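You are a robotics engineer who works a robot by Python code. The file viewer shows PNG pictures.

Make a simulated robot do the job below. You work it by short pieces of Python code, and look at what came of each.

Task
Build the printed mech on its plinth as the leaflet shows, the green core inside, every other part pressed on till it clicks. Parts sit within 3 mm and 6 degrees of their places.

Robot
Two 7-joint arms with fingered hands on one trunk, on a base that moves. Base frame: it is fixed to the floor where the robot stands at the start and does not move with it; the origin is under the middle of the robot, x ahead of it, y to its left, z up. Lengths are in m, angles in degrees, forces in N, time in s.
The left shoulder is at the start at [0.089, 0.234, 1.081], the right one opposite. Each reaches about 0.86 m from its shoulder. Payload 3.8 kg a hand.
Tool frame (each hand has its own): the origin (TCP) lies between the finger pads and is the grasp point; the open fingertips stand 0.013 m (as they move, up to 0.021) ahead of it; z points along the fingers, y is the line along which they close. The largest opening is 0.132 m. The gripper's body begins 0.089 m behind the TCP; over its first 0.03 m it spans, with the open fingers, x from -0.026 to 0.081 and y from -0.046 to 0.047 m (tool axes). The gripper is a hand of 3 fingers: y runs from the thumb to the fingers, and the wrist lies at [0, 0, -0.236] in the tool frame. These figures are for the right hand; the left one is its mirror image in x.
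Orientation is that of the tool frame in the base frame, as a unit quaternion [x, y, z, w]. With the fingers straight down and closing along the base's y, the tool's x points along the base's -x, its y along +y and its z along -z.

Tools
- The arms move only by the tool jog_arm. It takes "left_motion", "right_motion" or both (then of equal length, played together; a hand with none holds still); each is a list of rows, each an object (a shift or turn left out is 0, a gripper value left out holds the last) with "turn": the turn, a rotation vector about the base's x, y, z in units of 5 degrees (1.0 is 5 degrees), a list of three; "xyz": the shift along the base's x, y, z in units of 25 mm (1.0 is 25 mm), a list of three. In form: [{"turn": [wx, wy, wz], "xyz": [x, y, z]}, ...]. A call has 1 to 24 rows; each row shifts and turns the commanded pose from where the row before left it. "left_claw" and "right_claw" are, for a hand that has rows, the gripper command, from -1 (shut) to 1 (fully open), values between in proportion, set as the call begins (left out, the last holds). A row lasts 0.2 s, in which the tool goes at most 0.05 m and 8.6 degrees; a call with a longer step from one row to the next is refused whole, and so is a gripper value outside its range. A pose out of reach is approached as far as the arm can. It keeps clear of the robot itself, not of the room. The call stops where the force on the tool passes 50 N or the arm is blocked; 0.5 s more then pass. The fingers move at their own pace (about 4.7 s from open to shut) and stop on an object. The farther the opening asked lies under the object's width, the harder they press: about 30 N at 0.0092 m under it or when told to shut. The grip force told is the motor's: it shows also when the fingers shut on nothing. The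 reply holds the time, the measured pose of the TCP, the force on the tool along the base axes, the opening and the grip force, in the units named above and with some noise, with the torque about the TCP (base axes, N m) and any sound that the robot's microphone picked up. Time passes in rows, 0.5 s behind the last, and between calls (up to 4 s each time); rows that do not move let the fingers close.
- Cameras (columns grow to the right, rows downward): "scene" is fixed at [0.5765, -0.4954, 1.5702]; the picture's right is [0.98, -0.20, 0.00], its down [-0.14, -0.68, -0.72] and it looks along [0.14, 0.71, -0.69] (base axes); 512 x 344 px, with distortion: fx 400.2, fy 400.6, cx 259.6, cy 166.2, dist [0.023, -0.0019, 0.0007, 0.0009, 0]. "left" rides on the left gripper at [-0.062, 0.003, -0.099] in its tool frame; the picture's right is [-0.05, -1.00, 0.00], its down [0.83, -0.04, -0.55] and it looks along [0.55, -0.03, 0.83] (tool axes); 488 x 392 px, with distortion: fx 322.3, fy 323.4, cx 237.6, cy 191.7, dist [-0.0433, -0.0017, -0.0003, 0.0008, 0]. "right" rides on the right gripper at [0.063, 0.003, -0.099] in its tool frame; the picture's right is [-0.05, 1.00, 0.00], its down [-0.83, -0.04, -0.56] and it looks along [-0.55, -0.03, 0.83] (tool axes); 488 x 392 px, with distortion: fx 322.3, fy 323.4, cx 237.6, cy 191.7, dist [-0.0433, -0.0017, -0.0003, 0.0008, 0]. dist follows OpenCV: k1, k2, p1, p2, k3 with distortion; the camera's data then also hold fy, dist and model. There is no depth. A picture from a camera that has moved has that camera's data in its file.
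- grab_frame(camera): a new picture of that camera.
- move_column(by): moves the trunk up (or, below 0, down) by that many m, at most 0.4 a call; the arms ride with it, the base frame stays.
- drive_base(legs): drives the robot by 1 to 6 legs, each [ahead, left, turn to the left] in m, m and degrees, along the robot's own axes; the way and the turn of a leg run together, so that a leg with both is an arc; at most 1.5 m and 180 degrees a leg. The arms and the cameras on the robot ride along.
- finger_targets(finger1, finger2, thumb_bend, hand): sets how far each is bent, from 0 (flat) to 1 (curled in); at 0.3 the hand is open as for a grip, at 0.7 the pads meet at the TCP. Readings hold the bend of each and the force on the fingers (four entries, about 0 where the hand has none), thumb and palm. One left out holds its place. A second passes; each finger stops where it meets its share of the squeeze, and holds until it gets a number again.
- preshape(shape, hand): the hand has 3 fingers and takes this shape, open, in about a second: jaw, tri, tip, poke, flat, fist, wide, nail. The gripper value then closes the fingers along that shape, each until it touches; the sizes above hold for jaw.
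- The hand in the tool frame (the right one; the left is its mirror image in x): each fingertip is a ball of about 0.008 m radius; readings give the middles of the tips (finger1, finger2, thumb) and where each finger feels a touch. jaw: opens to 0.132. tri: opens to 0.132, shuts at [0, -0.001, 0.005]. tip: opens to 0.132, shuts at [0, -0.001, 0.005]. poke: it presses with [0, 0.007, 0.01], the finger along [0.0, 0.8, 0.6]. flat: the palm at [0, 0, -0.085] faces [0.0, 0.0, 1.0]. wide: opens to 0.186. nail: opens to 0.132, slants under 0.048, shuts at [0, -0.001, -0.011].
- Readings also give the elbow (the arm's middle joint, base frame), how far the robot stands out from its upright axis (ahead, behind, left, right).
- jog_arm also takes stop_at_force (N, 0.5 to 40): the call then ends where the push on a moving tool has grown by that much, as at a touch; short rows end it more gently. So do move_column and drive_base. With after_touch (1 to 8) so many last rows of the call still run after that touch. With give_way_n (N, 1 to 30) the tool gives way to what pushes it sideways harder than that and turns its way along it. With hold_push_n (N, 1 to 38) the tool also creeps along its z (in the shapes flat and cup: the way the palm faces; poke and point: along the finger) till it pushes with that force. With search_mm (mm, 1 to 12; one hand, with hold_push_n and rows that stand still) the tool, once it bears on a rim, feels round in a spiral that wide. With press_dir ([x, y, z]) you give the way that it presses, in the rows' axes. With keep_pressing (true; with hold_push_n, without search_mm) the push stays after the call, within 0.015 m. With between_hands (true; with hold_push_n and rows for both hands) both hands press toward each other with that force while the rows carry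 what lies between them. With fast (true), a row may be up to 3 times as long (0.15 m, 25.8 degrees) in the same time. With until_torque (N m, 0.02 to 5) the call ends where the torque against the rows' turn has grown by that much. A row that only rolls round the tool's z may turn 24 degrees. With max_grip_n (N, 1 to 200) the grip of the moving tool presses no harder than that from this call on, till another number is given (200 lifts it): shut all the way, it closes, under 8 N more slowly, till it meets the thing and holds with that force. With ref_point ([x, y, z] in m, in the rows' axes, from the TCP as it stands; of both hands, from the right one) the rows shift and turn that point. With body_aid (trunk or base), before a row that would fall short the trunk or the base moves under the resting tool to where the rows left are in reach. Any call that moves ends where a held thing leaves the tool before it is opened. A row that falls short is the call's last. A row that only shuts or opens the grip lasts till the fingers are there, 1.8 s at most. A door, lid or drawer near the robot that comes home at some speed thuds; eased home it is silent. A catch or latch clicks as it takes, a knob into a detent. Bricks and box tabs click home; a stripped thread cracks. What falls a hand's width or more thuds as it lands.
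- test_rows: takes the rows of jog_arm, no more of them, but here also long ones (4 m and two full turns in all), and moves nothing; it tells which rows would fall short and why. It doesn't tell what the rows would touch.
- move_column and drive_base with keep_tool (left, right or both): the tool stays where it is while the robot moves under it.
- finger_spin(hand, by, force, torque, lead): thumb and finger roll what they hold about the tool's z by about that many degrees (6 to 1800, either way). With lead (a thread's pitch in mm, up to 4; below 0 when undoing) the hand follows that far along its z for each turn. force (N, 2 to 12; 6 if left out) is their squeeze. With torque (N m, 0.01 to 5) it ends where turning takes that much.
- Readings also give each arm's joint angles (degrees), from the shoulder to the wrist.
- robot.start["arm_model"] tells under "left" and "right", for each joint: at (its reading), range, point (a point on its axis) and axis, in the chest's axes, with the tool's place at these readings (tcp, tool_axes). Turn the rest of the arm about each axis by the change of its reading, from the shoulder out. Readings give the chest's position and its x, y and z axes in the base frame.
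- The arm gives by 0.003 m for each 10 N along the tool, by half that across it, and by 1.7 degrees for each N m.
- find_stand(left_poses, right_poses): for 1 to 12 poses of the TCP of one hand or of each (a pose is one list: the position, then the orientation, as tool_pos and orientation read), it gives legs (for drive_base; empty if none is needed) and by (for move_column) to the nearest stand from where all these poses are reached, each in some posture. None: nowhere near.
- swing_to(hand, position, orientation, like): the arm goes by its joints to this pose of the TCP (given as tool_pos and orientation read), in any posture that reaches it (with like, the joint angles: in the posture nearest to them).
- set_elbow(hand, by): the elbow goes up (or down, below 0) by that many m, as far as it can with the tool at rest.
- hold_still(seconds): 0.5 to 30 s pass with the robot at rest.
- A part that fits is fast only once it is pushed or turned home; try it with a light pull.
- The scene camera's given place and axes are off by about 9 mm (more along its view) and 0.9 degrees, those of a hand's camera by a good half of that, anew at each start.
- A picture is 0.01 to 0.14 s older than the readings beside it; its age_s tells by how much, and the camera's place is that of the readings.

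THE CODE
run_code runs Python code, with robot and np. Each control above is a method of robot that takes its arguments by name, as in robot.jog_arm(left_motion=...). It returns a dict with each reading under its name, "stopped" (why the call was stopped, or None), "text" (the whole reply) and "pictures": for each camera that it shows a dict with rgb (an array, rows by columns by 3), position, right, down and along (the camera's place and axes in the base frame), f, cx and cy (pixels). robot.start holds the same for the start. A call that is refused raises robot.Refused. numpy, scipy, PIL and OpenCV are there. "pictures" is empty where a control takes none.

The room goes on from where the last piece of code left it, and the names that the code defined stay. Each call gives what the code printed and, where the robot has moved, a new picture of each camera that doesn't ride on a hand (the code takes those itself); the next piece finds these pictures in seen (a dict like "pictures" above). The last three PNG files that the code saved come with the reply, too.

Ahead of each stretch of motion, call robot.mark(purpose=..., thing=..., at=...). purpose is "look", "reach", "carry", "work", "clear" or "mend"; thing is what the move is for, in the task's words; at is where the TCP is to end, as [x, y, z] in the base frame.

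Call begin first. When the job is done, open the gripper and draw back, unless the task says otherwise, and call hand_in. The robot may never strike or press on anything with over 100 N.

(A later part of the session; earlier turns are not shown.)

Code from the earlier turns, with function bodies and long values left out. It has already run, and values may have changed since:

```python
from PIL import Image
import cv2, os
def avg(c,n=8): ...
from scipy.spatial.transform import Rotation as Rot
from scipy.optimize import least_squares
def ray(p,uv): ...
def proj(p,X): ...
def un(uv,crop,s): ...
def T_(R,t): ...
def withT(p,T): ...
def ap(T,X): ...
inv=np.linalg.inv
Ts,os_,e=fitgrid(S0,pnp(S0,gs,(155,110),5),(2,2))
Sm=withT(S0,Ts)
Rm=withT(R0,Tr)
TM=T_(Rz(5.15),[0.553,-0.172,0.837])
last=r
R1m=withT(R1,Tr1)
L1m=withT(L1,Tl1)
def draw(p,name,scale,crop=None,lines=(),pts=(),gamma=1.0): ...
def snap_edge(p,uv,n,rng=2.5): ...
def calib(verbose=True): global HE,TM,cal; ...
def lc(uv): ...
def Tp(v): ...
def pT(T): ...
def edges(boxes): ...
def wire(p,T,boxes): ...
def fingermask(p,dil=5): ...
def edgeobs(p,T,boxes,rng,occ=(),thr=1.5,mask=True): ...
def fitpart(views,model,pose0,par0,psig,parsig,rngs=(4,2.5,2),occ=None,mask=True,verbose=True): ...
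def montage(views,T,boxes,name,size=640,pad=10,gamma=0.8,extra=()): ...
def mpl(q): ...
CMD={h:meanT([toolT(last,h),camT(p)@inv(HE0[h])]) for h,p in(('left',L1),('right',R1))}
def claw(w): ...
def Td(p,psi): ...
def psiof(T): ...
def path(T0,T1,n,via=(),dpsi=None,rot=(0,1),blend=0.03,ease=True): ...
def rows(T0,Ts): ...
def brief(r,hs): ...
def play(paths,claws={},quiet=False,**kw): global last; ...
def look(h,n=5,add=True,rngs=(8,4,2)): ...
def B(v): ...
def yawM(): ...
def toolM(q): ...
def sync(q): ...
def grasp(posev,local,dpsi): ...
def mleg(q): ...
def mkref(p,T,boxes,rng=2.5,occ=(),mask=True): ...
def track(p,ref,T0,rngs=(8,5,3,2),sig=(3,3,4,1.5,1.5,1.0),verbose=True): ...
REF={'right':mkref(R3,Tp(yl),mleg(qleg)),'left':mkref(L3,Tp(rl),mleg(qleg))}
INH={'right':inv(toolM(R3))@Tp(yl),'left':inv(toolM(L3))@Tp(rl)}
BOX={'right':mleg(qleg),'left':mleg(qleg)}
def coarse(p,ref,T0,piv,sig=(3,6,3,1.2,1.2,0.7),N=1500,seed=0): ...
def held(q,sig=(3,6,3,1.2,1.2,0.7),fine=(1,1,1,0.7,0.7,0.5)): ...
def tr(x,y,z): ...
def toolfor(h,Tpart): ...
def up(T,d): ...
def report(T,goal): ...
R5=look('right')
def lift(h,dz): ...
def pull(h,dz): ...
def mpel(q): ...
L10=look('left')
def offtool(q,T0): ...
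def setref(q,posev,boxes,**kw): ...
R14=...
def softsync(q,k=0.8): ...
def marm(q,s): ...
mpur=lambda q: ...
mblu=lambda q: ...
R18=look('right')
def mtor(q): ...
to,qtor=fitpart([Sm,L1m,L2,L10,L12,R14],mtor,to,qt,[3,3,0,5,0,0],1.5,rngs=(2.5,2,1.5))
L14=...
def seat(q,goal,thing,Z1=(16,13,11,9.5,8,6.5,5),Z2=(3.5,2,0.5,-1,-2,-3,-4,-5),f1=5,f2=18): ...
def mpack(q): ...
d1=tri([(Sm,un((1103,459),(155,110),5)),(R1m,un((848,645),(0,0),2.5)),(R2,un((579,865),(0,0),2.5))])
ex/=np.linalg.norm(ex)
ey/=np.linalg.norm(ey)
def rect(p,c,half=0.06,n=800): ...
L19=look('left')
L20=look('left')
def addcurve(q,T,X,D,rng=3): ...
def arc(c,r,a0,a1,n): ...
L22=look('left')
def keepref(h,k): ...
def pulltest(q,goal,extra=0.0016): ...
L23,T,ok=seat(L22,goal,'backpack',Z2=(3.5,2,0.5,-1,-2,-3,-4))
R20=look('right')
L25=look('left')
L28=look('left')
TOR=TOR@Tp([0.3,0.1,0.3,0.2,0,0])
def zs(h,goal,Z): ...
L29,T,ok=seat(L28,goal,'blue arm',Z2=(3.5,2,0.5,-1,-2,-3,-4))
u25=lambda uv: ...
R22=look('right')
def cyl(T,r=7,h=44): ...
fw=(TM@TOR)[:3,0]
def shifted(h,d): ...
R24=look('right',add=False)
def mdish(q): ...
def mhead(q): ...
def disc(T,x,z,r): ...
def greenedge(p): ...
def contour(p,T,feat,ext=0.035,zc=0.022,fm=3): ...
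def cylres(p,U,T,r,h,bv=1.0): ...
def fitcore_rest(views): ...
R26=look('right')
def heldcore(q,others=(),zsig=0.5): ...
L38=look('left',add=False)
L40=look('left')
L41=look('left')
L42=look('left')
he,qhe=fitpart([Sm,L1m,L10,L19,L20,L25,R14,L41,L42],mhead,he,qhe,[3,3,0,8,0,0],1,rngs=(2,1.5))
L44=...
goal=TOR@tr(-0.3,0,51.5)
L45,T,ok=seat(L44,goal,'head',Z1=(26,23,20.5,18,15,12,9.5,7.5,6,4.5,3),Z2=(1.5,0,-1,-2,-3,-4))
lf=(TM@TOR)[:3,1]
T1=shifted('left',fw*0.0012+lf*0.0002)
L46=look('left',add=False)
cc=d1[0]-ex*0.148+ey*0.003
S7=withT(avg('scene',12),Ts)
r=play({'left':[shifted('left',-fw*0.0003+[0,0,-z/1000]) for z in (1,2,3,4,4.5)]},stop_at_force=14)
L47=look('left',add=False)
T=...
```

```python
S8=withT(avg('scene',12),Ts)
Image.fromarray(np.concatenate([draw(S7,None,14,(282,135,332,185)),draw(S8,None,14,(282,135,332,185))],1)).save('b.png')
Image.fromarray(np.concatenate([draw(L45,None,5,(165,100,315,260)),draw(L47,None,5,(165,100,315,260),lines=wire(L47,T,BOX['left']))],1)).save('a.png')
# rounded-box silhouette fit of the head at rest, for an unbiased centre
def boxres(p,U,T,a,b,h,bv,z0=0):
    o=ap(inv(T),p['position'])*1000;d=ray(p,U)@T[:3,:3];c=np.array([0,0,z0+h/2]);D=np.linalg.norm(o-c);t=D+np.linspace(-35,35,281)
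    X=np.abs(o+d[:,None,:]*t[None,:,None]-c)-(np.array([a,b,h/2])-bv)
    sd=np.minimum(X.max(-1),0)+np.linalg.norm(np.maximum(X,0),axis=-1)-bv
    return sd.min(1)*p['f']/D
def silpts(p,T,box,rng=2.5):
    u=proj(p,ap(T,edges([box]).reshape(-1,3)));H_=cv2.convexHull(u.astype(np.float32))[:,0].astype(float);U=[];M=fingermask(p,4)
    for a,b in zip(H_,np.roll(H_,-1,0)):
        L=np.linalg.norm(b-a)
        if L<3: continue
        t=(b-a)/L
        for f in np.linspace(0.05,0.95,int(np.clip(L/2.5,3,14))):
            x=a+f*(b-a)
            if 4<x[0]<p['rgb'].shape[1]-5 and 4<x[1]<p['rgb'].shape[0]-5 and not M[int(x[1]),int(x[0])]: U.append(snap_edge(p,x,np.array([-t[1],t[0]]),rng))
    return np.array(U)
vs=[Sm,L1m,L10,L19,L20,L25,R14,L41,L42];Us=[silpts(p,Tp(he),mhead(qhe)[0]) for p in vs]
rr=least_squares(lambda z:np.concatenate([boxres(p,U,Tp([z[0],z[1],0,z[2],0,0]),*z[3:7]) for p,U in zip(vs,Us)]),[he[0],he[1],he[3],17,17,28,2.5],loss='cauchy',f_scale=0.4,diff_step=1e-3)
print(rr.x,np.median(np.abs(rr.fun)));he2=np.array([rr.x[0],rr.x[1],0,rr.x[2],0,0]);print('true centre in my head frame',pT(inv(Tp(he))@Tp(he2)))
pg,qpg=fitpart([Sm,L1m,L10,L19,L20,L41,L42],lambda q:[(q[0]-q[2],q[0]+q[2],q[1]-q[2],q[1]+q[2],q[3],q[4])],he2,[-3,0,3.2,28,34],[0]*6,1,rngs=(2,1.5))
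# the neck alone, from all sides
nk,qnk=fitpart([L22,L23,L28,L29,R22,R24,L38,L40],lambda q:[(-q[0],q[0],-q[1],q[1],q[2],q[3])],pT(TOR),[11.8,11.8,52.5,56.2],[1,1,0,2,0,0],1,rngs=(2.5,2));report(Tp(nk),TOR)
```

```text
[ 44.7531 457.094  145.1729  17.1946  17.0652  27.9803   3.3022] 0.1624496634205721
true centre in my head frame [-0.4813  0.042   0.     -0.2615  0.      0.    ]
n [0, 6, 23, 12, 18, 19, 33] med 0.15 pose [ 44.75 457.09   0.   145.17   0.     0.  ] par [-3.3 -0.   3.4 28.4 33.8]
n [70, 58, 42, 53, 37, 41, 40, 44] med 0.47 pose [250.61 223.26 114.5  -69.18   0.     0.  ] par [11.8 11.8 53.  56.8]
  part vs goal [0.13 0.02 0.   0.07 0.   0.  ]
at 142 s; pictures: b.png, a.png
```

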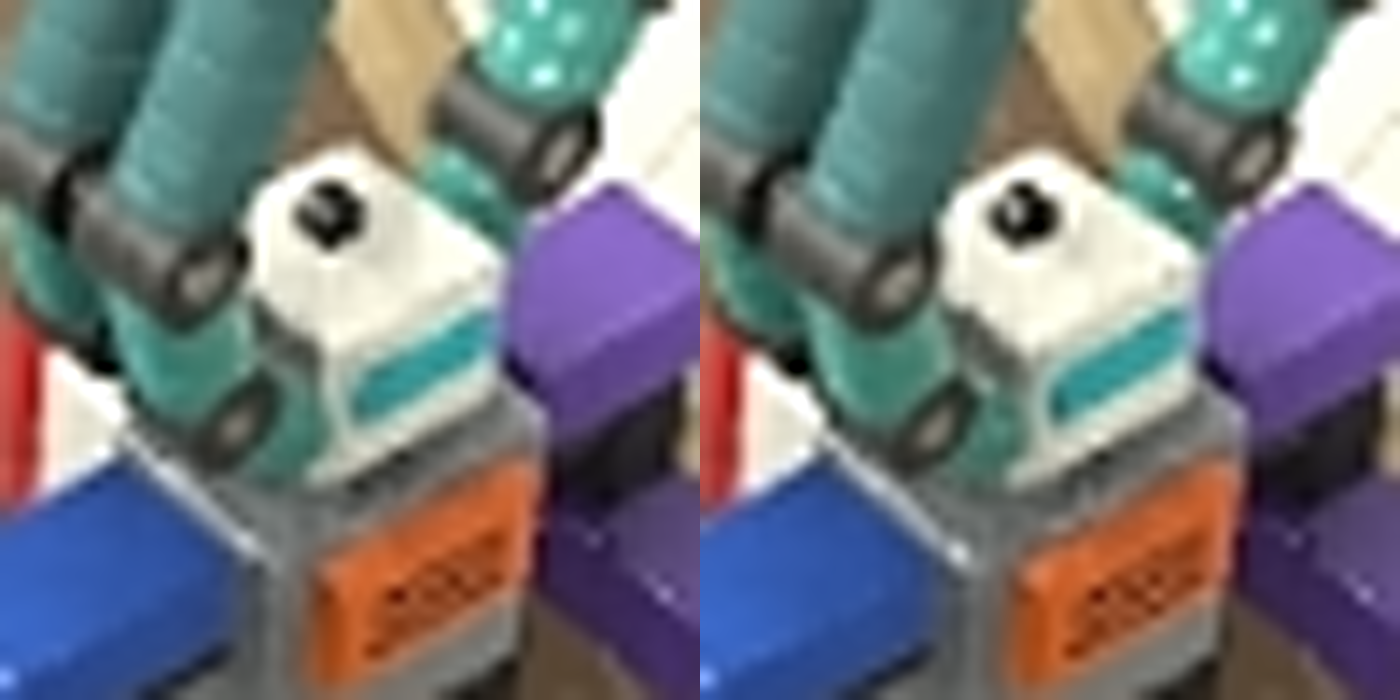

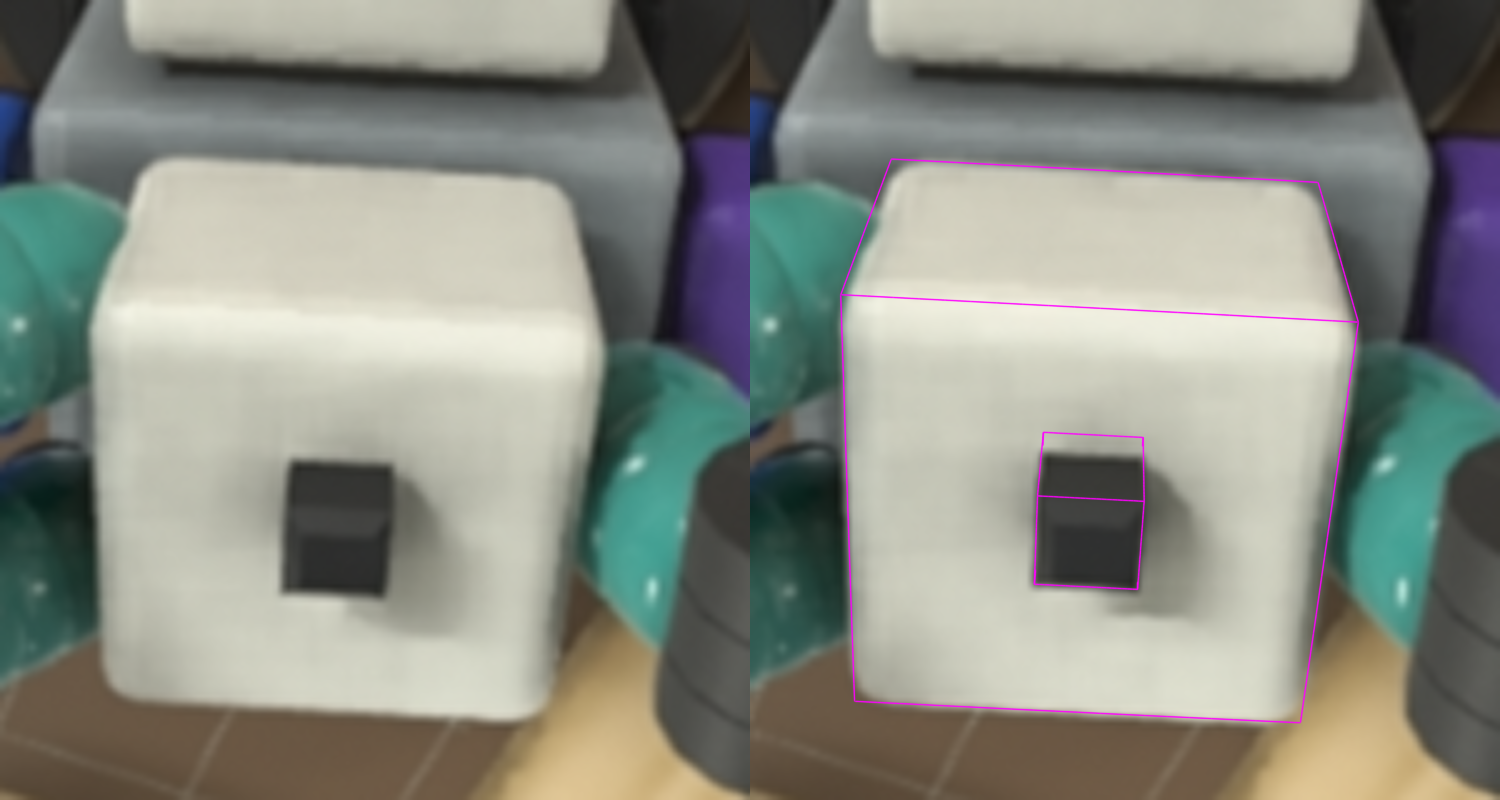

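```python
dH=inv(Tp(he))@Tp(he2)
REF['left']['X']=ap(inv(dH),REF['left']['X']);INH['left']=INH['left']@dH
HEADB=[(-17,17,-17,17,0,28),(-6.7,0.1,-3.4,3.4,28,34)];BOX['left']=HEADB
goal=TOR@tr(0.13,0,52.5)
robot.mark(purpose='work',thing='head',at=toolfor('left',goal)[:3,3].tolist())
T1=shifted('left',fw*0.0008+[0,0,0.005])
r=play({'left':[shifted('left',fw*0.0002+[0,0,0.0025]),shifted('left',fw*0.0005+[0,0,0.0045]),T1,T1,T1,T1]})
L48=look('left',add=False);T=held(L48,sig=(1,2,1,.5,.5,.5));report(T,goal)
```

```text
left pos [0.7824 0.0769 1.0261] err mm [-0.3  1.1 -0.3] rot err [ 0.14  0.23 -0.21] psi -153.9
  F [0.0, -0.3, 0.3] M [-0.01, 0.01, -0.01] open 0.0291 grip 30.1 [13.5, 16.3, 0.0, 0.0, 29.5, 0.0] 
  tips [[-0.0117, 0.0221, 0.0048], [0.0118, 0.0219, 0.0044], [-0.0002, -0.0233, 0.0035]] q [140.6, 29.9, -89.7, 54.1, -62.5, 96.2, 80.4]
t 143.6 stopped None {'left_mean force': [-0.8, 0.37, -0.2], 'left_touch': [[-0.0114, 0.0175, 0.0057], [0.0118, 0.0166, 0.0054], [-0.0004, -0.0169, 0.004]], 'right_mean force': [0.05, -0.1, -0.18], "left joints allow a turn about the tool's z of": [250.0, -110.0], 'stops so far': 1}
left grid n 29 rms 0.04 d deg [-0.12  0.06  0.03] mm [0.4 1.1 0.8]
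track n 90 med 0.1 d deg [0.07 0.31 0.15] mm [-0.16  0.06  0.03]
  part in mat [250.98 222.78 169.93 -69.08  -0.34  -0.82] grip point [ 0.4 -0.6 13.5] up in tool [-0.6  0.8]
  part vs goal [ 0.57  0.19  2.93  0.17 -0.34 -0.82]
at 144 s; pictures: scene
```

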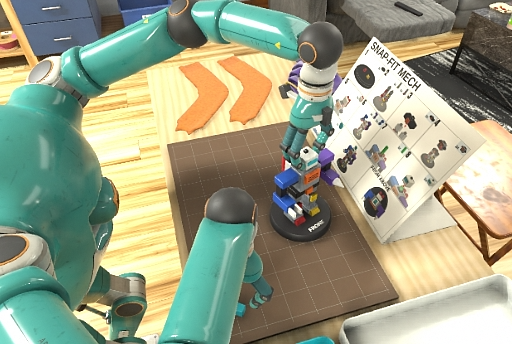

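```python
r=play({'left':[lift('left',-z/1000) for z in (1,2,3,4,5,6,7,8)]},stop_at_force=15)
L49=look('left',add=False);T=held(L49,sig=(1,1.5,1,.5,.5,.5));report(T,goal)
if 'snap' in str(r.get('heard')) and not r['stopped']:
    L50,T,f=pulltest(L49,goal,0.0022);print(f)
```

```text
left pos [0.7821 0.0764 1.0221] err mm [-0.6  0.6  3.7] rot err [ 0.05 -0.12 -0.11] psi -153.8
  F [-1.8, 1.5, 8.3] M [0.04, 0.08, -0.03] open 0.0292 grip 29.7 [15.1, 16.6, 0.0, 0.0, 30.4, 0.1] 
  tips [[-0.0117, 0.0221, 0.0048], [0.0118, 0.0219, 0.0044], [-0.0002, -0.0233, 0.0035]] q [140.3, 30.2, -89.7, 55.0, -62.8, 95.5, 80.9]
t 145.6 stopped None {'left_touch': [[-0.0112, 0.0174, 0.0055], [0.0121, 0.0162, 0.005], [0.0007, -0.0168, 0.0034]], "left joints allow a turn about the tool's z of": [250.0, -110.0], 'heard': 'snap', 'stops so far': 1}
left grid n 29 rms 0.08 d deg [ 0.03  0.01 -0.02] mm [0.5 1.1 0.6]
track n 88 med 0.14 d deg [0.08 0.05 0.17] mm [-0.26  0.12  0.42]
  part in mat [250.72 222.74 166.38 -69.01  -0.06   0.11] grip point [ 0.3 -0.6 13.2] up in tool [0.5 1. ]
  part vs goal [ 0.52 -0.06 -0.62  0.24 -0.06  0.11]
left pos [0.7825 0.0768 1.0227] err mm [-0.2  1.  -2.2] rot err [ 0.01  0.04 -0.2 ] psi -153.9
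  F [-1.9, 0.0, -5.5] M [0.04, 0.03, 0.01] open 0.0291 grip 30.3 [14.7, 15.7, 0.1, 0.1, 29.0, 0.1] 
  tips [[-0.0117, 0.0221, 0.0048], [0.0118, 0.0219, 0.0044], [-0.0002, -0.0233, 0.0035]] q [140.4, 30.1, -89.7, 54.9, -62.7, 95.7, 80.9]
t 146.7 stopped None {'left_mean force': [-1.95, 0.48, -3.6], 'left_touch': [[-0.0108, 0.0172, 0.0046], [0.012, 0.0167, 0.0048], [0.0001, -0.0169, 0.0036]], 'right_mean force': [-0.01, -0.01, 0.08], "left joints allow a turn about the tool's z of": [250.0, -110.0], 'stops so far': 1}
left grid n 29 rms 0.06 d deg [-0.03  0.09  0.  ] mm [-0.7  1.3  0.2]
track n 90 med 0.14 d deg [-0.03 -0.06  0.22] mm [-0.02 -0.01 -0.02]
  part in mat [251.06 223.05 166.49 -68.97  -0.19   0.02] grip point [ 0.4 -0.6 13.7] up in tool [0.3 1. ]
  part vs goal [ 0.35  0.36 -0.51  0.28 -0.19  0.02]
-3.6
at 147 s; pictures: scene
```

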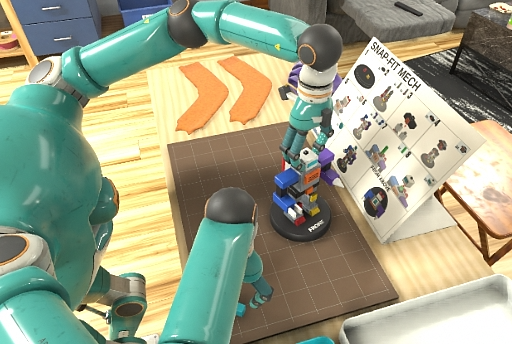

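```python
robot.mark(purpose='clear',thing='head',at=(CMD['left'][:3,3]-fw*0.2+[0,0,0.075]).tolist())
play({'left':[lift('left',-0.0018)]},{'left':claw(0.05)},quiet=True)
L51=look('left');Th=track(L51,REF['left'],T,rngs=(3,2),sig=(0.3,0.3,1,0.7,0.7,0.3));report(Th,TOR)
HEAD=Tp([*pT(Th)[:4],0,0])
di,qdi=fitpart([Sm,Rm,R18,R20,L14,R26],mdish,[59.8,39.1,0,143.5,0,0],[8,8,19.5],[3,3,0,8,0,0],0.7,rngs=(2,1.5),mask=False)
R27=look('right',add=False);softsync(R27)
Tr_=grasp(di,[2.4,0,19.3],0)@T_(Rot.from_euler('x',-1.5,degrees=True).as_matrix(),[0,0,0])
Tl_=shifted('left',-fw*0.2+[0,0,0.075])
pL=path(CMD['left'],Tl_,13,via=[up(CMD['left'],0.055)]);pr=[CMD['right']]*6+path(CMD['right'],Tr_,7,rot=(0,.6))
assert 'every row' in robot.test_rows(right_motion=rows(CMD['right'],pr),left_motion=rows(CMD['left'],pL))['text']
robot.mark(purpose='reach',thing='dish',at=Tr_[:3,3].tolist())
play({'right':pr,'left':pL},{'right':claw(0.034)})
R28=look('right');L52=look('left');calib(False);offtool(R28,Tr_)
di,qdi=fitpart([Sm,Rm,R18,R20,L14,R26,R28],mdish,di,qdi,[3,3,0,8,0,0],0.7,rngs=(2,1.5),mask=False)
print('dish in tool',ap(inv(toolM(R28))@Tp(di),[[0,0,0.015],[0.013,0,0.018]])*1000)
draw(R28,'a.png',5,(120,100,360,250),lines=wire(R28,Tp(di),mdish(qdi)[:1])+[disc(Tp(di),13,18,11)])
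draw(L52,'b.png',2.5,lines=wire(L52,HEAD,HEADB))
```

```text
left grid n 29 rms 0.09 d deg [-0.08  0.01 -0.02] mm [-0.5  1.3  0.2]
track n 112 med 0.16 d deg [ 0.11 -0.06 -0.09] mm [-0.2  -0.38  0.03]
  part vs goal [ 0.28 -0.02 52.02  0.19 -0.08 -0.05]
n [14, 16, 47, 61, 22, 52] med 0.23 pose [ 59.47  38.59   0.   142.76   0.     0.  ] par [ 7.8  7.9 19.2]
right grid n 63 rms 0.08 d deg [ 0.   -0.03  0.02] mm [-0.3 -0.2  0.6]
right pos [ 0.6053 -0.1213  0.857 ] err mm [-0.7  1.6 -0.4] rot err [ 0.08 -0.01  0.22] psi 148.2
  F [0.6, 0.2, 1.0] M [0.01, 0.02, 0.0] open 0.0337 grip 0.0 [0.1, 0.0, 0.1, 0.0, 0.1, 0.0] 
  tips [[0.0119, 0.0251, 0.0051], [-0.0118, 0.0253, 0.0056], [0.0005, -0.0262, 0.0038]] q [105.4, 85.1, -74.2, 130.8, -82.3, 82.2, 101.7]
left pos [0.6953 0.2573 1.0966] err mm [ 0.1  1.7 -1.5] rot err [ 0.05 -0.12 -0.11] psi -153.8
  F [0.4, -1.0, 0.1] M [-0.01, 0.0, -0.01] open 0.0491 grip 0.1 [0.0, 0.0, 0.1, 0.0, 0.1, 0.0] 
  tips [[-0.0117, 0.0326, 0.0046], [0.0124, 0.0329, 0.006], [-0.0003, -0.0341, 0.0032]] q [146.3, 66.4, -86.6, 91.5, -58.0, 101.8, 85.0]
t 150.7 stopped None {"left joints allow a turn about the tool's z of": [260.0, -100.0], "right joints allow a turn about the tool's z of": [70.0, -270.0], 'stops so far': 1}
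right grid n 38 rms 0.08 d deg [-0.01 -0.03  0.03] mm [-0.5 -0.7  0.3]
left grid n 118 rms 0.08 d deg [-0.04 -0.04 -0.02] mm [0.4 0.4 0. ]
right off in tool (deg, mm) [-0.08 -0.09 -0.19 -0.86  0.78  0.85]
n [14, 16, 47, 61, 22, 52, 60] med 0.27 pose [ 59.45  38.63   0.   142.58   0.     0.  ] par [ 7.8  7.9 19.2]
dish in tool [[ 0.8094 -3.6116  3.5409]
 [ 0.7225  9.4659  0.9009]]
at 151 s; pictures: scene, a.png, b.png
```

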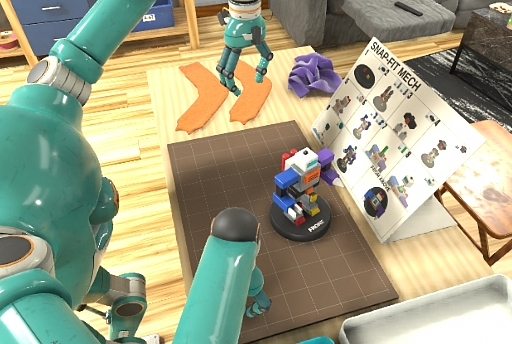

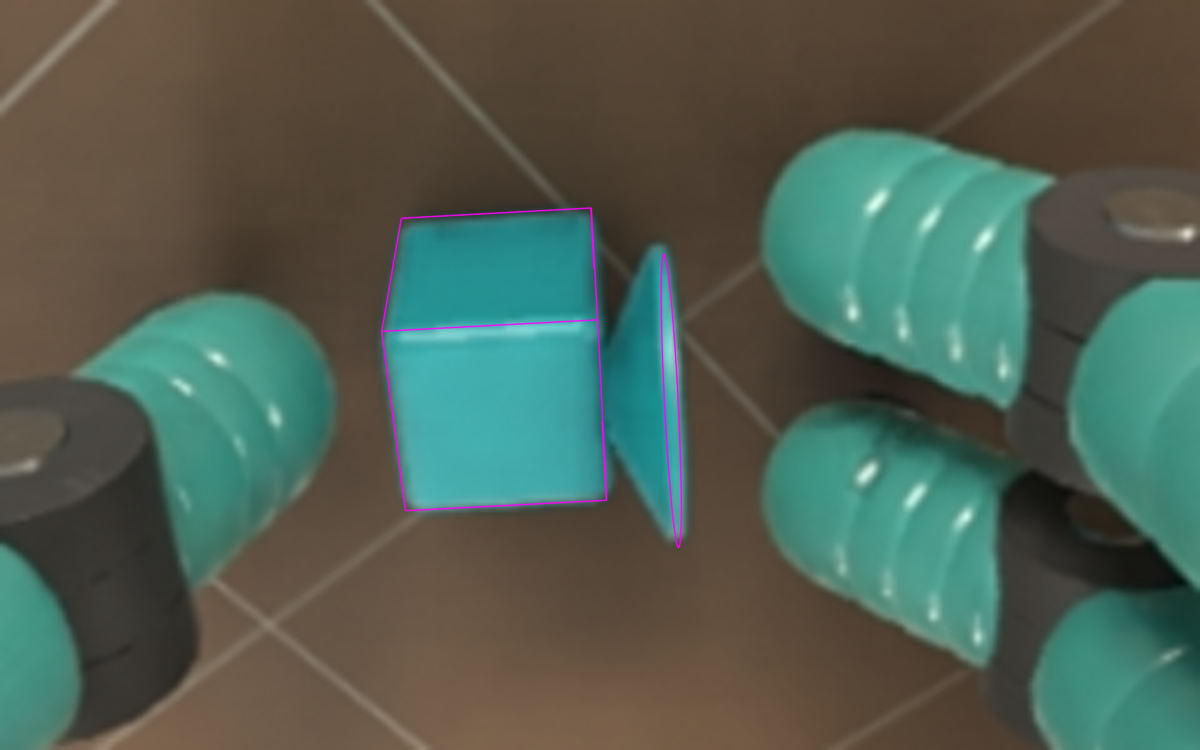

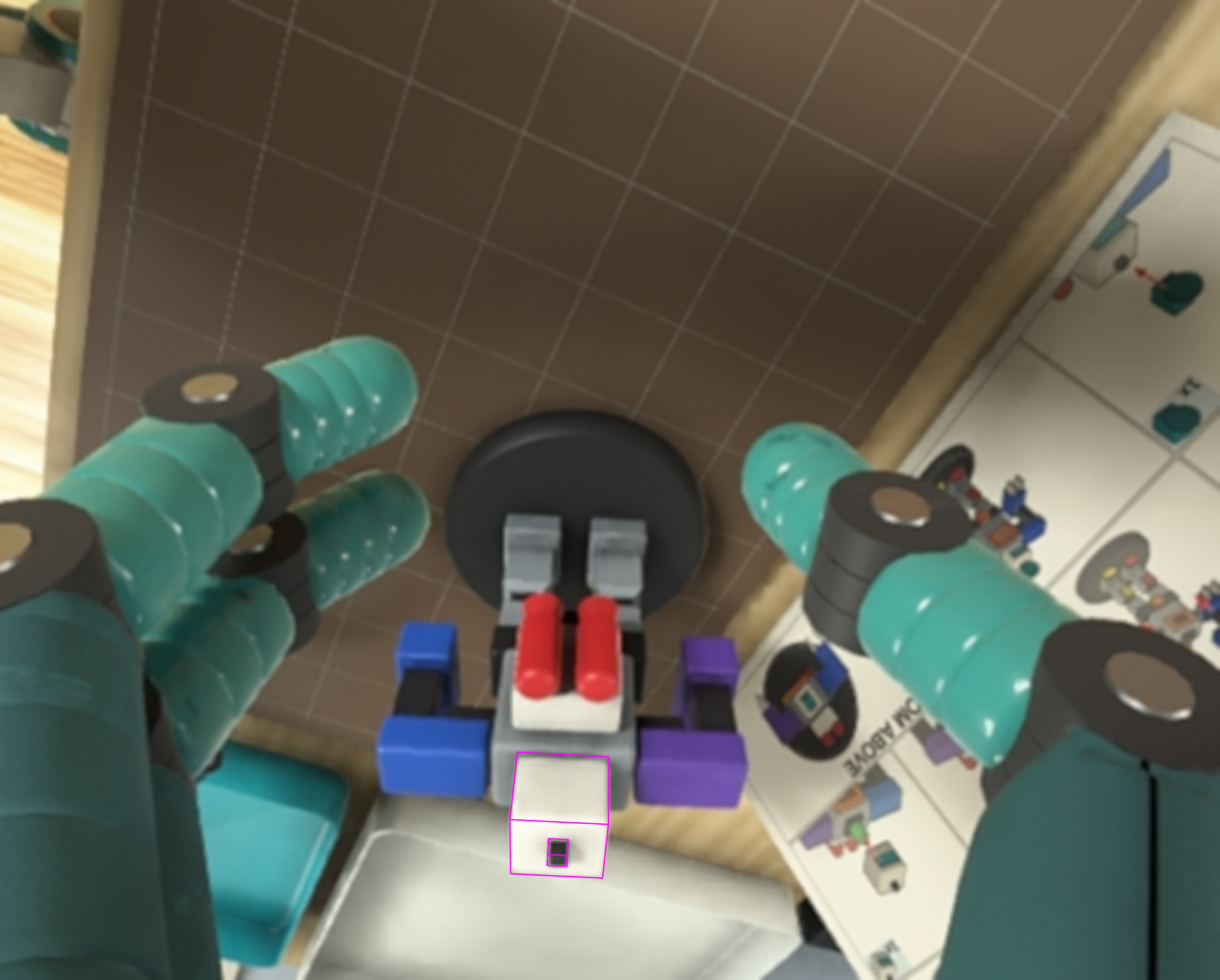

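```python
vs=[Sm,Rm,R18,R20,L14,R26,R28]
DISHB=[(-8,8,-8,8,0,20)]
Us=[]
for p in vs:
    U=silpts(p,Tp(di),DISHB[0],1.8) if False else None
    u=proj(p,ap(Tp(di),edges(DISHB).reshape(-1,3)));H_=cv2.convexHull(u.astype(np.float32))[:,0].astype(float)
    Dh=cv2.convexHull(proj(p,np.r_[disc(Tp(di),13,18,11),disc(Tp(di),8,18,3)]).astype(np.float32));U=[]
    for a,b in zip(H_,np.roll(H_,-1,0)):
        L=np.linalg.norm(b-a)
        if L<3: continue
        t=(b-a)/L
        for f in np.linspace(0.15,0.85,int(np.clip(L/2.5,3,14))):
            x=a+f*(b-a)
            if cv2.pointPolygonTest(Dh,(float(x[0]),float(x[1])),True)<-2.5: U.append(snap_edge(p,x,np.array([-t[1],t[0]]),1.8))
    Us.append(np.array(U))
rr=least_squares(lambda z:np.concatenate([boxres(p,U,Tp([z[0],z[1],0,z[2],0,0]),z[3],z[3],z[4],z[5]) for p,U in zip(vs,Us)]+[[(z[5]-1.2)/0.3]]),[di[0],di[1],di[3],8,20,1.2],loss='cauchy',f_scale=0.4,diff_step=1e-3)
print(rr.x,np.median(np.abs(rr.fun)));di2=np.array([rr.x[0],rr.x[1],0,rr.x[2],0,0]);print(pT(inv(Tp(di))@Tp(di2)))
setref(R28,di2,[(-7.8,7.8,-7.8,7.8,0.5,19.4)],mask=False)
Td_=Tp(di2);Dc=np.linalg.norm(ap(Td_,[0.010,0,0.018])-R28['position'])
for a,b in(((618,322),(648,256)),((618,452),(662,526))):
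    U=un(np.linspace(a,b,6),(120,100),5);X=ap(inv(Td_),R28['position']+ray(R28,U)*Dc);D=X[-1]-X[0];addcurve(R28,Td_,X,np.tile(D/np.linalg.norm(D),(6,1)),2)
T1=shifted('right',CMD['right'][:3,0]*0.0005-CMD['right'][:3,1]*0.0004+[0,0,0.0008])
play({'right':[T1]*6},{'right':-1},max_grip_n=20)
R29=look('right',add=False);T=held(R29,sig=(4,6,6,1.5,1,0.5),fine=(1.5,1.5,1.5,.5,.5,.3))
print('tips in part',ap(inv(INH['right']),last['right_fingertips'])*1000)
draw(R29,'a.png',5,(120,100,360,250),lines=wire(R29,T,BOX['right'])+[disc(T,13,18,11)])
```

```text
[ 59.3062  38.7646 143.1589   7.9736  19.9292   1.1964] 0.09927697377893896
[ 0.1974 -0.02    0.      0.5742  0.      0.    ]
ref pts 69
curve shift px 0.8
curve shift px 0.6
right pos [ 0.606  -0.1205  0.8581] err mm [-0.1  3.  -0.1] rot err [ 0.13 -0.1   0.12] psi 148.1
  F [0.8, 0.4, 0.3] M [-0.02, -0.01, 0.0] open 0.0168 grip 20.0 [9.3, 8.7, 0.0, 0.1, 18.7, 0.0] 
  tips [[0.0121, 0.0155, 0.005], [-0.0118, 0.0162, 0.0049], [0.0002, -0.0164, 0.0033]] q [105.5, 85.1, -74.2, 130.6, -82.2, 82.3, 101.5]
t 152.1 stopped None {'left_mean force': [-0.05, -0.08, 0.03], 'right_mean force': [0.29, 0.11, 0.08], 'right_touch': [[0.0111, 0.0108, 0.0055], [-0.0093, 0.0124, 0.004], [-0.0005, -0.01, 0.0041]], "right joints allow a turn about the tool's z of": [70.0, -270.0], 'stops so far': 1}
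right grid n 36 rms 0.09 d deg [ 0.05 -0.04 -0.03] mm [-0.8 -0.5 -0.3]
track n 79 med 0.19 d deg [ 0.59 -0.37  0.35] mm [0.18 0.18 0.02]
  part in mat [ 59.13  38.75   0.78 145.85  -0.46   0.9 ] grip point [ 2.  -1.4 13.8] up in tool [0.4 2.4]
tips in part [[ 18.0598   9.8795  14.5222]
 [ 17.5359 -14.0252  14.4944]
 [-14.4485  -0.379   14.8082]]
at 152 s; pictures: scene, a.png
```

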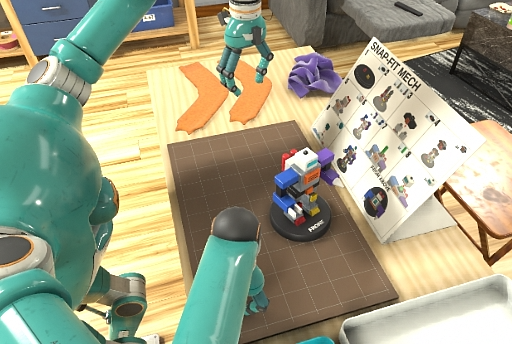

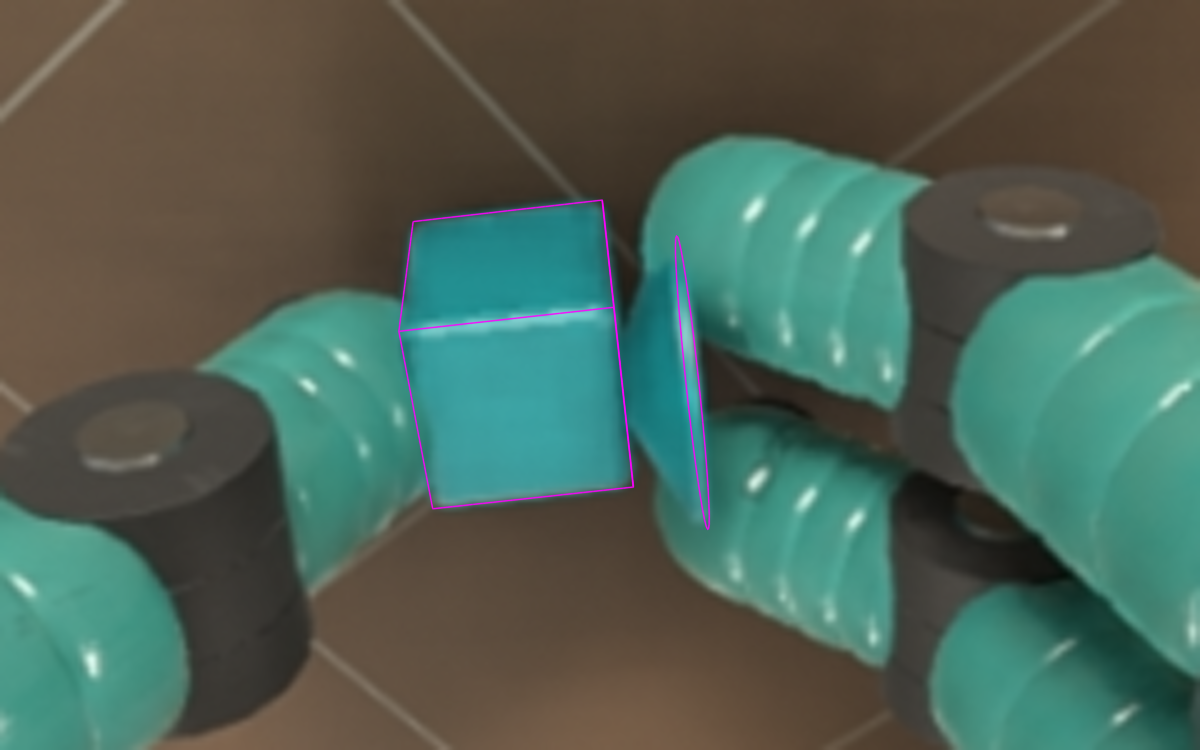

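```python
goal=HEAD@tr(-3.3,0,28)
T1=toolfor('right',goal@tr(0,0,14))
a=CMD['right'][:3,3];b=T1[:3,3];mid=a+(b-a)*0.55;mid[2]=b[2]+0.006
softsync(R29,0.5)
pr=path(CMD['right'],T1,24,via=[up(CMD['right'],0.05),mid,up(T1,0.016)],rot=(0.06,0.95),dpsi=145)
tt=robot.test_rows(right_motion=rows(CMD['right'],pr))['text'];print(tt);assert 'every row' in tt
robot.mark(purpose='carry',thing='dish',at=toolfor('right',goal)[:3,3].tolist())
play({'right':pr})
R30=look('right');L53=look('left',add=False);T=held(R30,sig=(2,3,3,.6,.6,.4));report(T,goal)
hd,_=fitpart([R30],lambda q:[(-q[0],q[0],-q[0],q[0],1,q[1])],pT(HEAD),[16.8,25.8],[1,1,0,2,0,0],0.3,rngs=(2,1.5),occ=[[(T,[(-9,14,-11,11,0,29)])]]);report(Tp(hd),HEAD)
draw(R30,'a.png',5,(120,50,360,250),lines=wire(R30,T,BOX['right'])+wire(R30,HEAD,HEADB))
draw(L53,'b.png',10,(175,290,275,392),lines=wire(L53,T,BOX['right'])+wire(L53,HEAD,HEADB))
```

```text
every row is in reach
right fingertips at the last pose, as now bent (base frame): [[0.797, 0.068, 1.061], [0.775, 0.058, 1.061], [0.773, 0.092, 1.061]]
right pos [0.78   0.0774 1.0658] err mm [-0.1 -0.1  0.6] rot err [-0.05 -0.43  0.03] psi -66.8
  F [0.4, 0.5, 0.0] M [0.0, 0.01, -0.01] open 0.0171 grip 19.4 [9.8, 8.4, 0.0, 0.1, 18.9, 0.0] 
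  tips [[0.0121, 0.0155, 0.005], [-0.0118, 0.0162, 0.0049], [0.0004, -0.0166, 0.0038]] q [138.9, 37.3, -78.9, 61.3, -72.2, 104.6, -57.1]
t 157.4 stopped None {'right_touch': [[0.0109, 0.0108, 0.0048], [-0.0092, 0.0108, 0.0038], [0.0003, -0.0099, 0.0046]], "right joints allow a turn about the tool's z of": [240.0, -110.0], 'stops so far': 1}
right grid n 94 rms 0.11 d deg [0.04 0.   0.05] mm [-1.1  0.4  0.4]
left grid n 121 rms 0.09 d deg [ 0.02 -0.04 -0.01] mm [ 0.3  0.4 -0.6]
track n 78 med 0.24 d deg [ 0.17 -0.34 -0.37] mm [ 0.04  0.03 -0.09]
  part in mat [248.84 226.19 208.65 -69.25   0.8    0.33] grip point [ 2.2 -1.3 13.9] up in tool [0.  2.9]
  part vs goal [-0.22 -0.56 14.13 -0.19  0.8   0.33]
n [40] med 0.11 pose [250.55 223.05 166.52 -68.74   0.     0.  ] par [16.7 25.8]
  part vs goal [ 0.03 -0.1   0.    0.33  0.    0.  ]
at 157 s; pictures: scene, a.png, b.png
```

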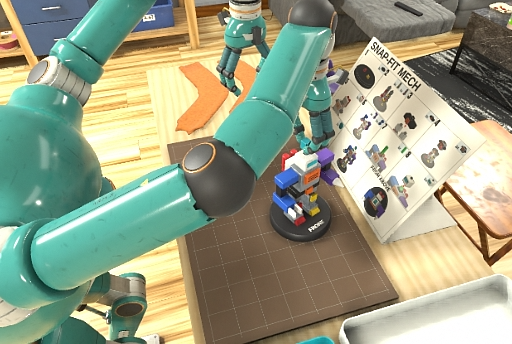

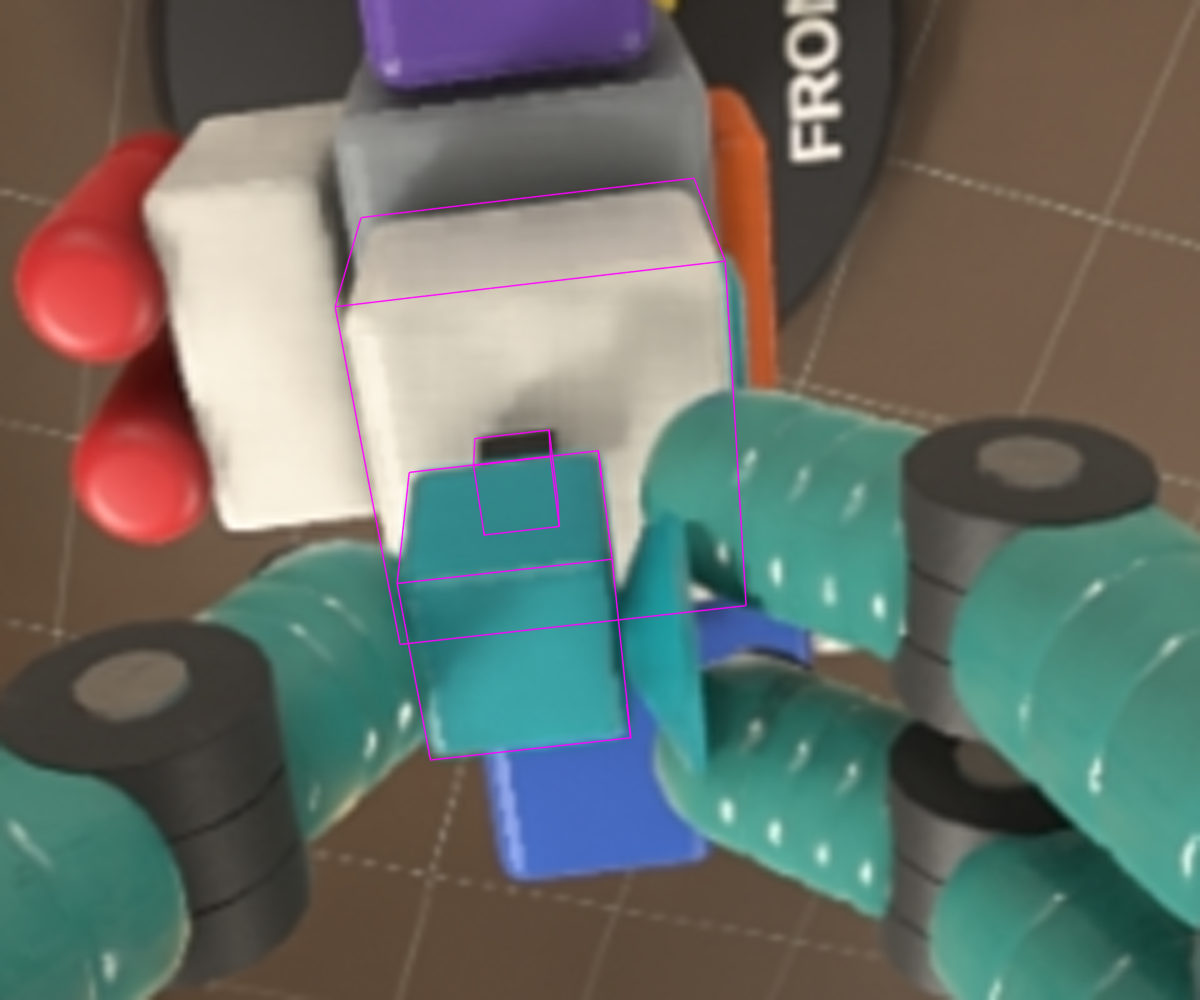

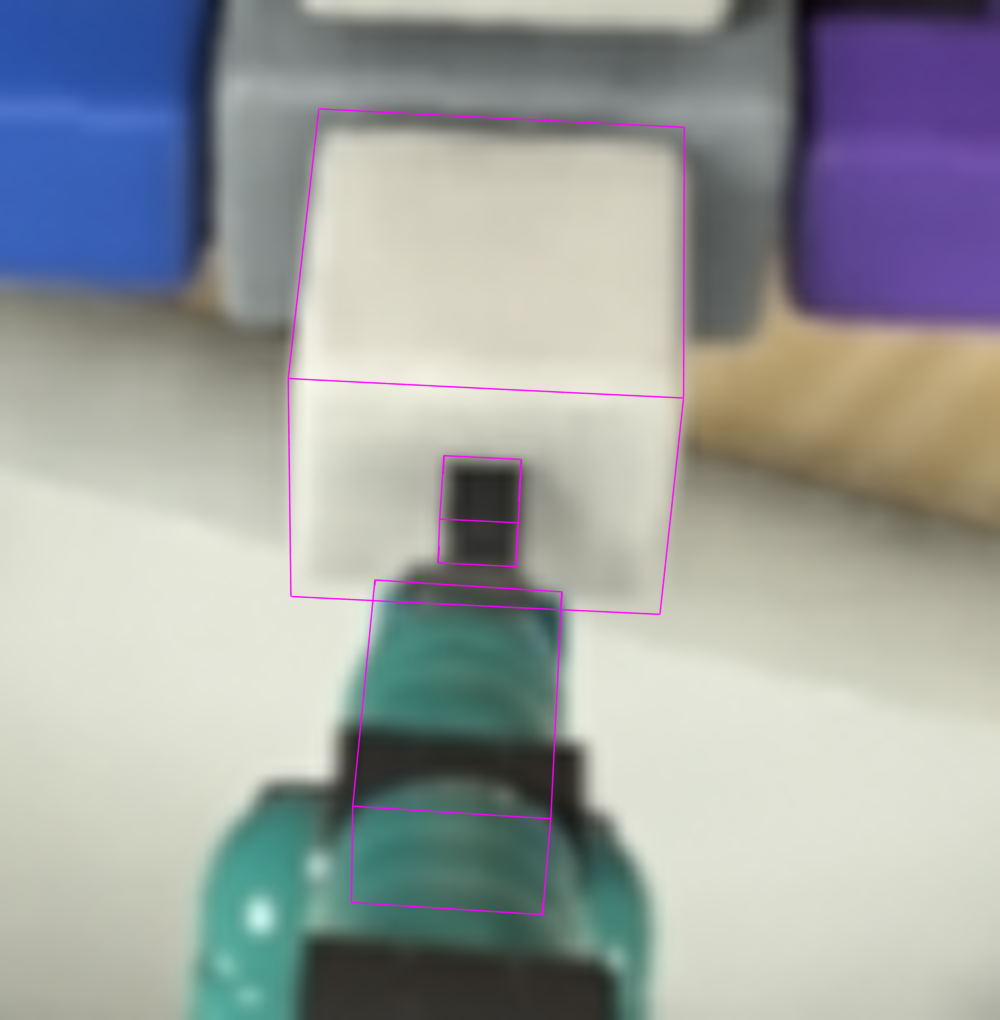

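```python
goal=HEAD@tr(-3.1,0,28)
R31,T,ok=seat(R30,goal,'dish',Z1=(11.5,9,7.5,6.5,5.5,4.3,3),Z2=(1.5,0,-1,-2,-3,-4),f1=4,f2=14);print(ok)
if ok: R32,T,f=pulltest(R31,goal,0.0022);print(f)
draw(R31,'a.png',5,(120,50,360,250),lines=wire(R31,T,BOX['right'])+wire(R31,HEAD,HEADB[:1]))
```

```text
right pos [0.7794 0.0775 1.0539] err mm [-1.1  0.3 -0.5] rot err [-0.05  0.37 -0.29] psi -66.9
  F [0.2, 0.2, -0.1] M [0.01, -0.02, 0.0] open 0.0171 grip 20.3 [9.9, 8.6, 0.0, 0.0, 18.9, 0.1] 
  tips [[0.0121, 0.0155, 0.005], [-0.0118, 0.0162, 0.0049], [0.0004, -0.0166, 0.0038]] q [137.9, 36.7, -79.3, 60.9, -72.4, 104.5, -57.2]
t 159.2 stopped None {'right_touch': [[0.0109, 0.0101, 0.0046], [-0.0089, 0.0109, 0.0039], [0.0008, -0.01, 0.0033]], "right joints allow a turn about the tool's z of": [240.0, -110.0], 'stops so far': 1}
right grid n 91 rms 0.1 d deg [ 0.03 -0.06 -0.02] mm [ 0.1  0.1 -0.9]
track n 79 med 0.22 d deg [-0.1  -0.48 -0.17] mm [ 0.17 -0.08 -0.06]
  part in mat [249.27 226.36 196.94 -69.35  -0.24   0.06] grip point [ 2.2 -1.2 14. ] up in tool [-0.   2.8]
  part vs goal [-0.43 -0.1   2.42 -0.29 -0.24  0.06]
right pos [0.7807 0.078  1.0506] err mm [0.2 0.8 3.2] rot err [-0.03  0.26 -0.29] psi -66.9
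  F [-0.2, -1.8, 7.5] M [-0.01, -0.01, -0.01] open 0.0176 grip 19.5 [10.7, 10.2, 0.0, 0.0, 20.0, 0.1] 
  tips [[0.0121, 0.0155, 0.005], [-0.0118, 0.0162, 0.0049], [0.0002, -0.0165, 0.0025]] q [137.6, 36.8, -79.3, 61.4, -72.6, 104.0, -57.0]
t 160.9 stopped None {'right_touch': [[0.0112, 0.0112, 0.0039], [-0.0089, 0.0113, 0.0038], [-0.0001, -0.0104, 0.0038]], "right joints allow a turn about the tool's z of": [250.0, -110.0], 'heard': 'snap', 'stops so far': 1}
right grid n 90 rms 0.09 d deg [ 0.06 -0.13 -0.01] mm [-0.2  1.   0.3]
track n 79 med 0.19 d deg [-0.48 -0.32 -0.1 ] mm [ 0.13 -0.27 -0.05]
  part in mat [249.13 226.06 193.7  -69.34  -0.43   0.15] grip point [ 2.  -0.7 13.9] up in tool [0.3 2.9]
  part vs goal [-0.19 -0.34 -0.82 -0.27 -0.43  0.15]
True
right pos [0.7801 0.077  1.0516] err mm [-0.4 -0.2 -1.1] rot err [-0.06  0.37 -0.18] psi -66.8
  F [-0.9, -1.0, -3.1] M [0.04, 0.03, 0.02] open 0.0175 grip 19.2 [9.7, 9.5, 0.0, 0.0, 19.5, 0.0] 
  tips [[0.0121, 0.0155, 0.005], [-0.0118, 0.0162, 0.0049], [0.0002, -0.0165, 0.0025]] q [137.7, 36.8, -79.3, 61.2, -72.5, 104.3, -57.2]
t 161.9 stopped None {'left_mean force': [0.02, -0.26, -0.09], 'right_mean force': [-0.98, -0.18, -1.71], 'right_touch': [[0.0107, 0.0103, 0.0044], [-0.01, 0.0117, 0.0047], [0.0004, -0.0103, 0.0036]], "right joints allow a turn about the tool's z of": [240.0, -110.0], 'stops so far': 1}
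right grid n 90 rms 0.1 d deg [-0.03 -0.12  0.04] mm [-0.3  0.1 -0.2]
track n 79 med 0.21 d deg [-0.05 -0.25 -0.21] mm [ 0.1  -0.01 -0.13]
  part in mat [249.36 225.77 194.11 -69.34  -0.53  -0.01] grip point [ 2.1 -1.  14.3] up in tool [0.2 2.7]
  part vs goal [ 0.16 -0.23 -0.41 -0.28 -0.53 -0.01]
-1.71
at 162 s; pictures: scene, a.png
```

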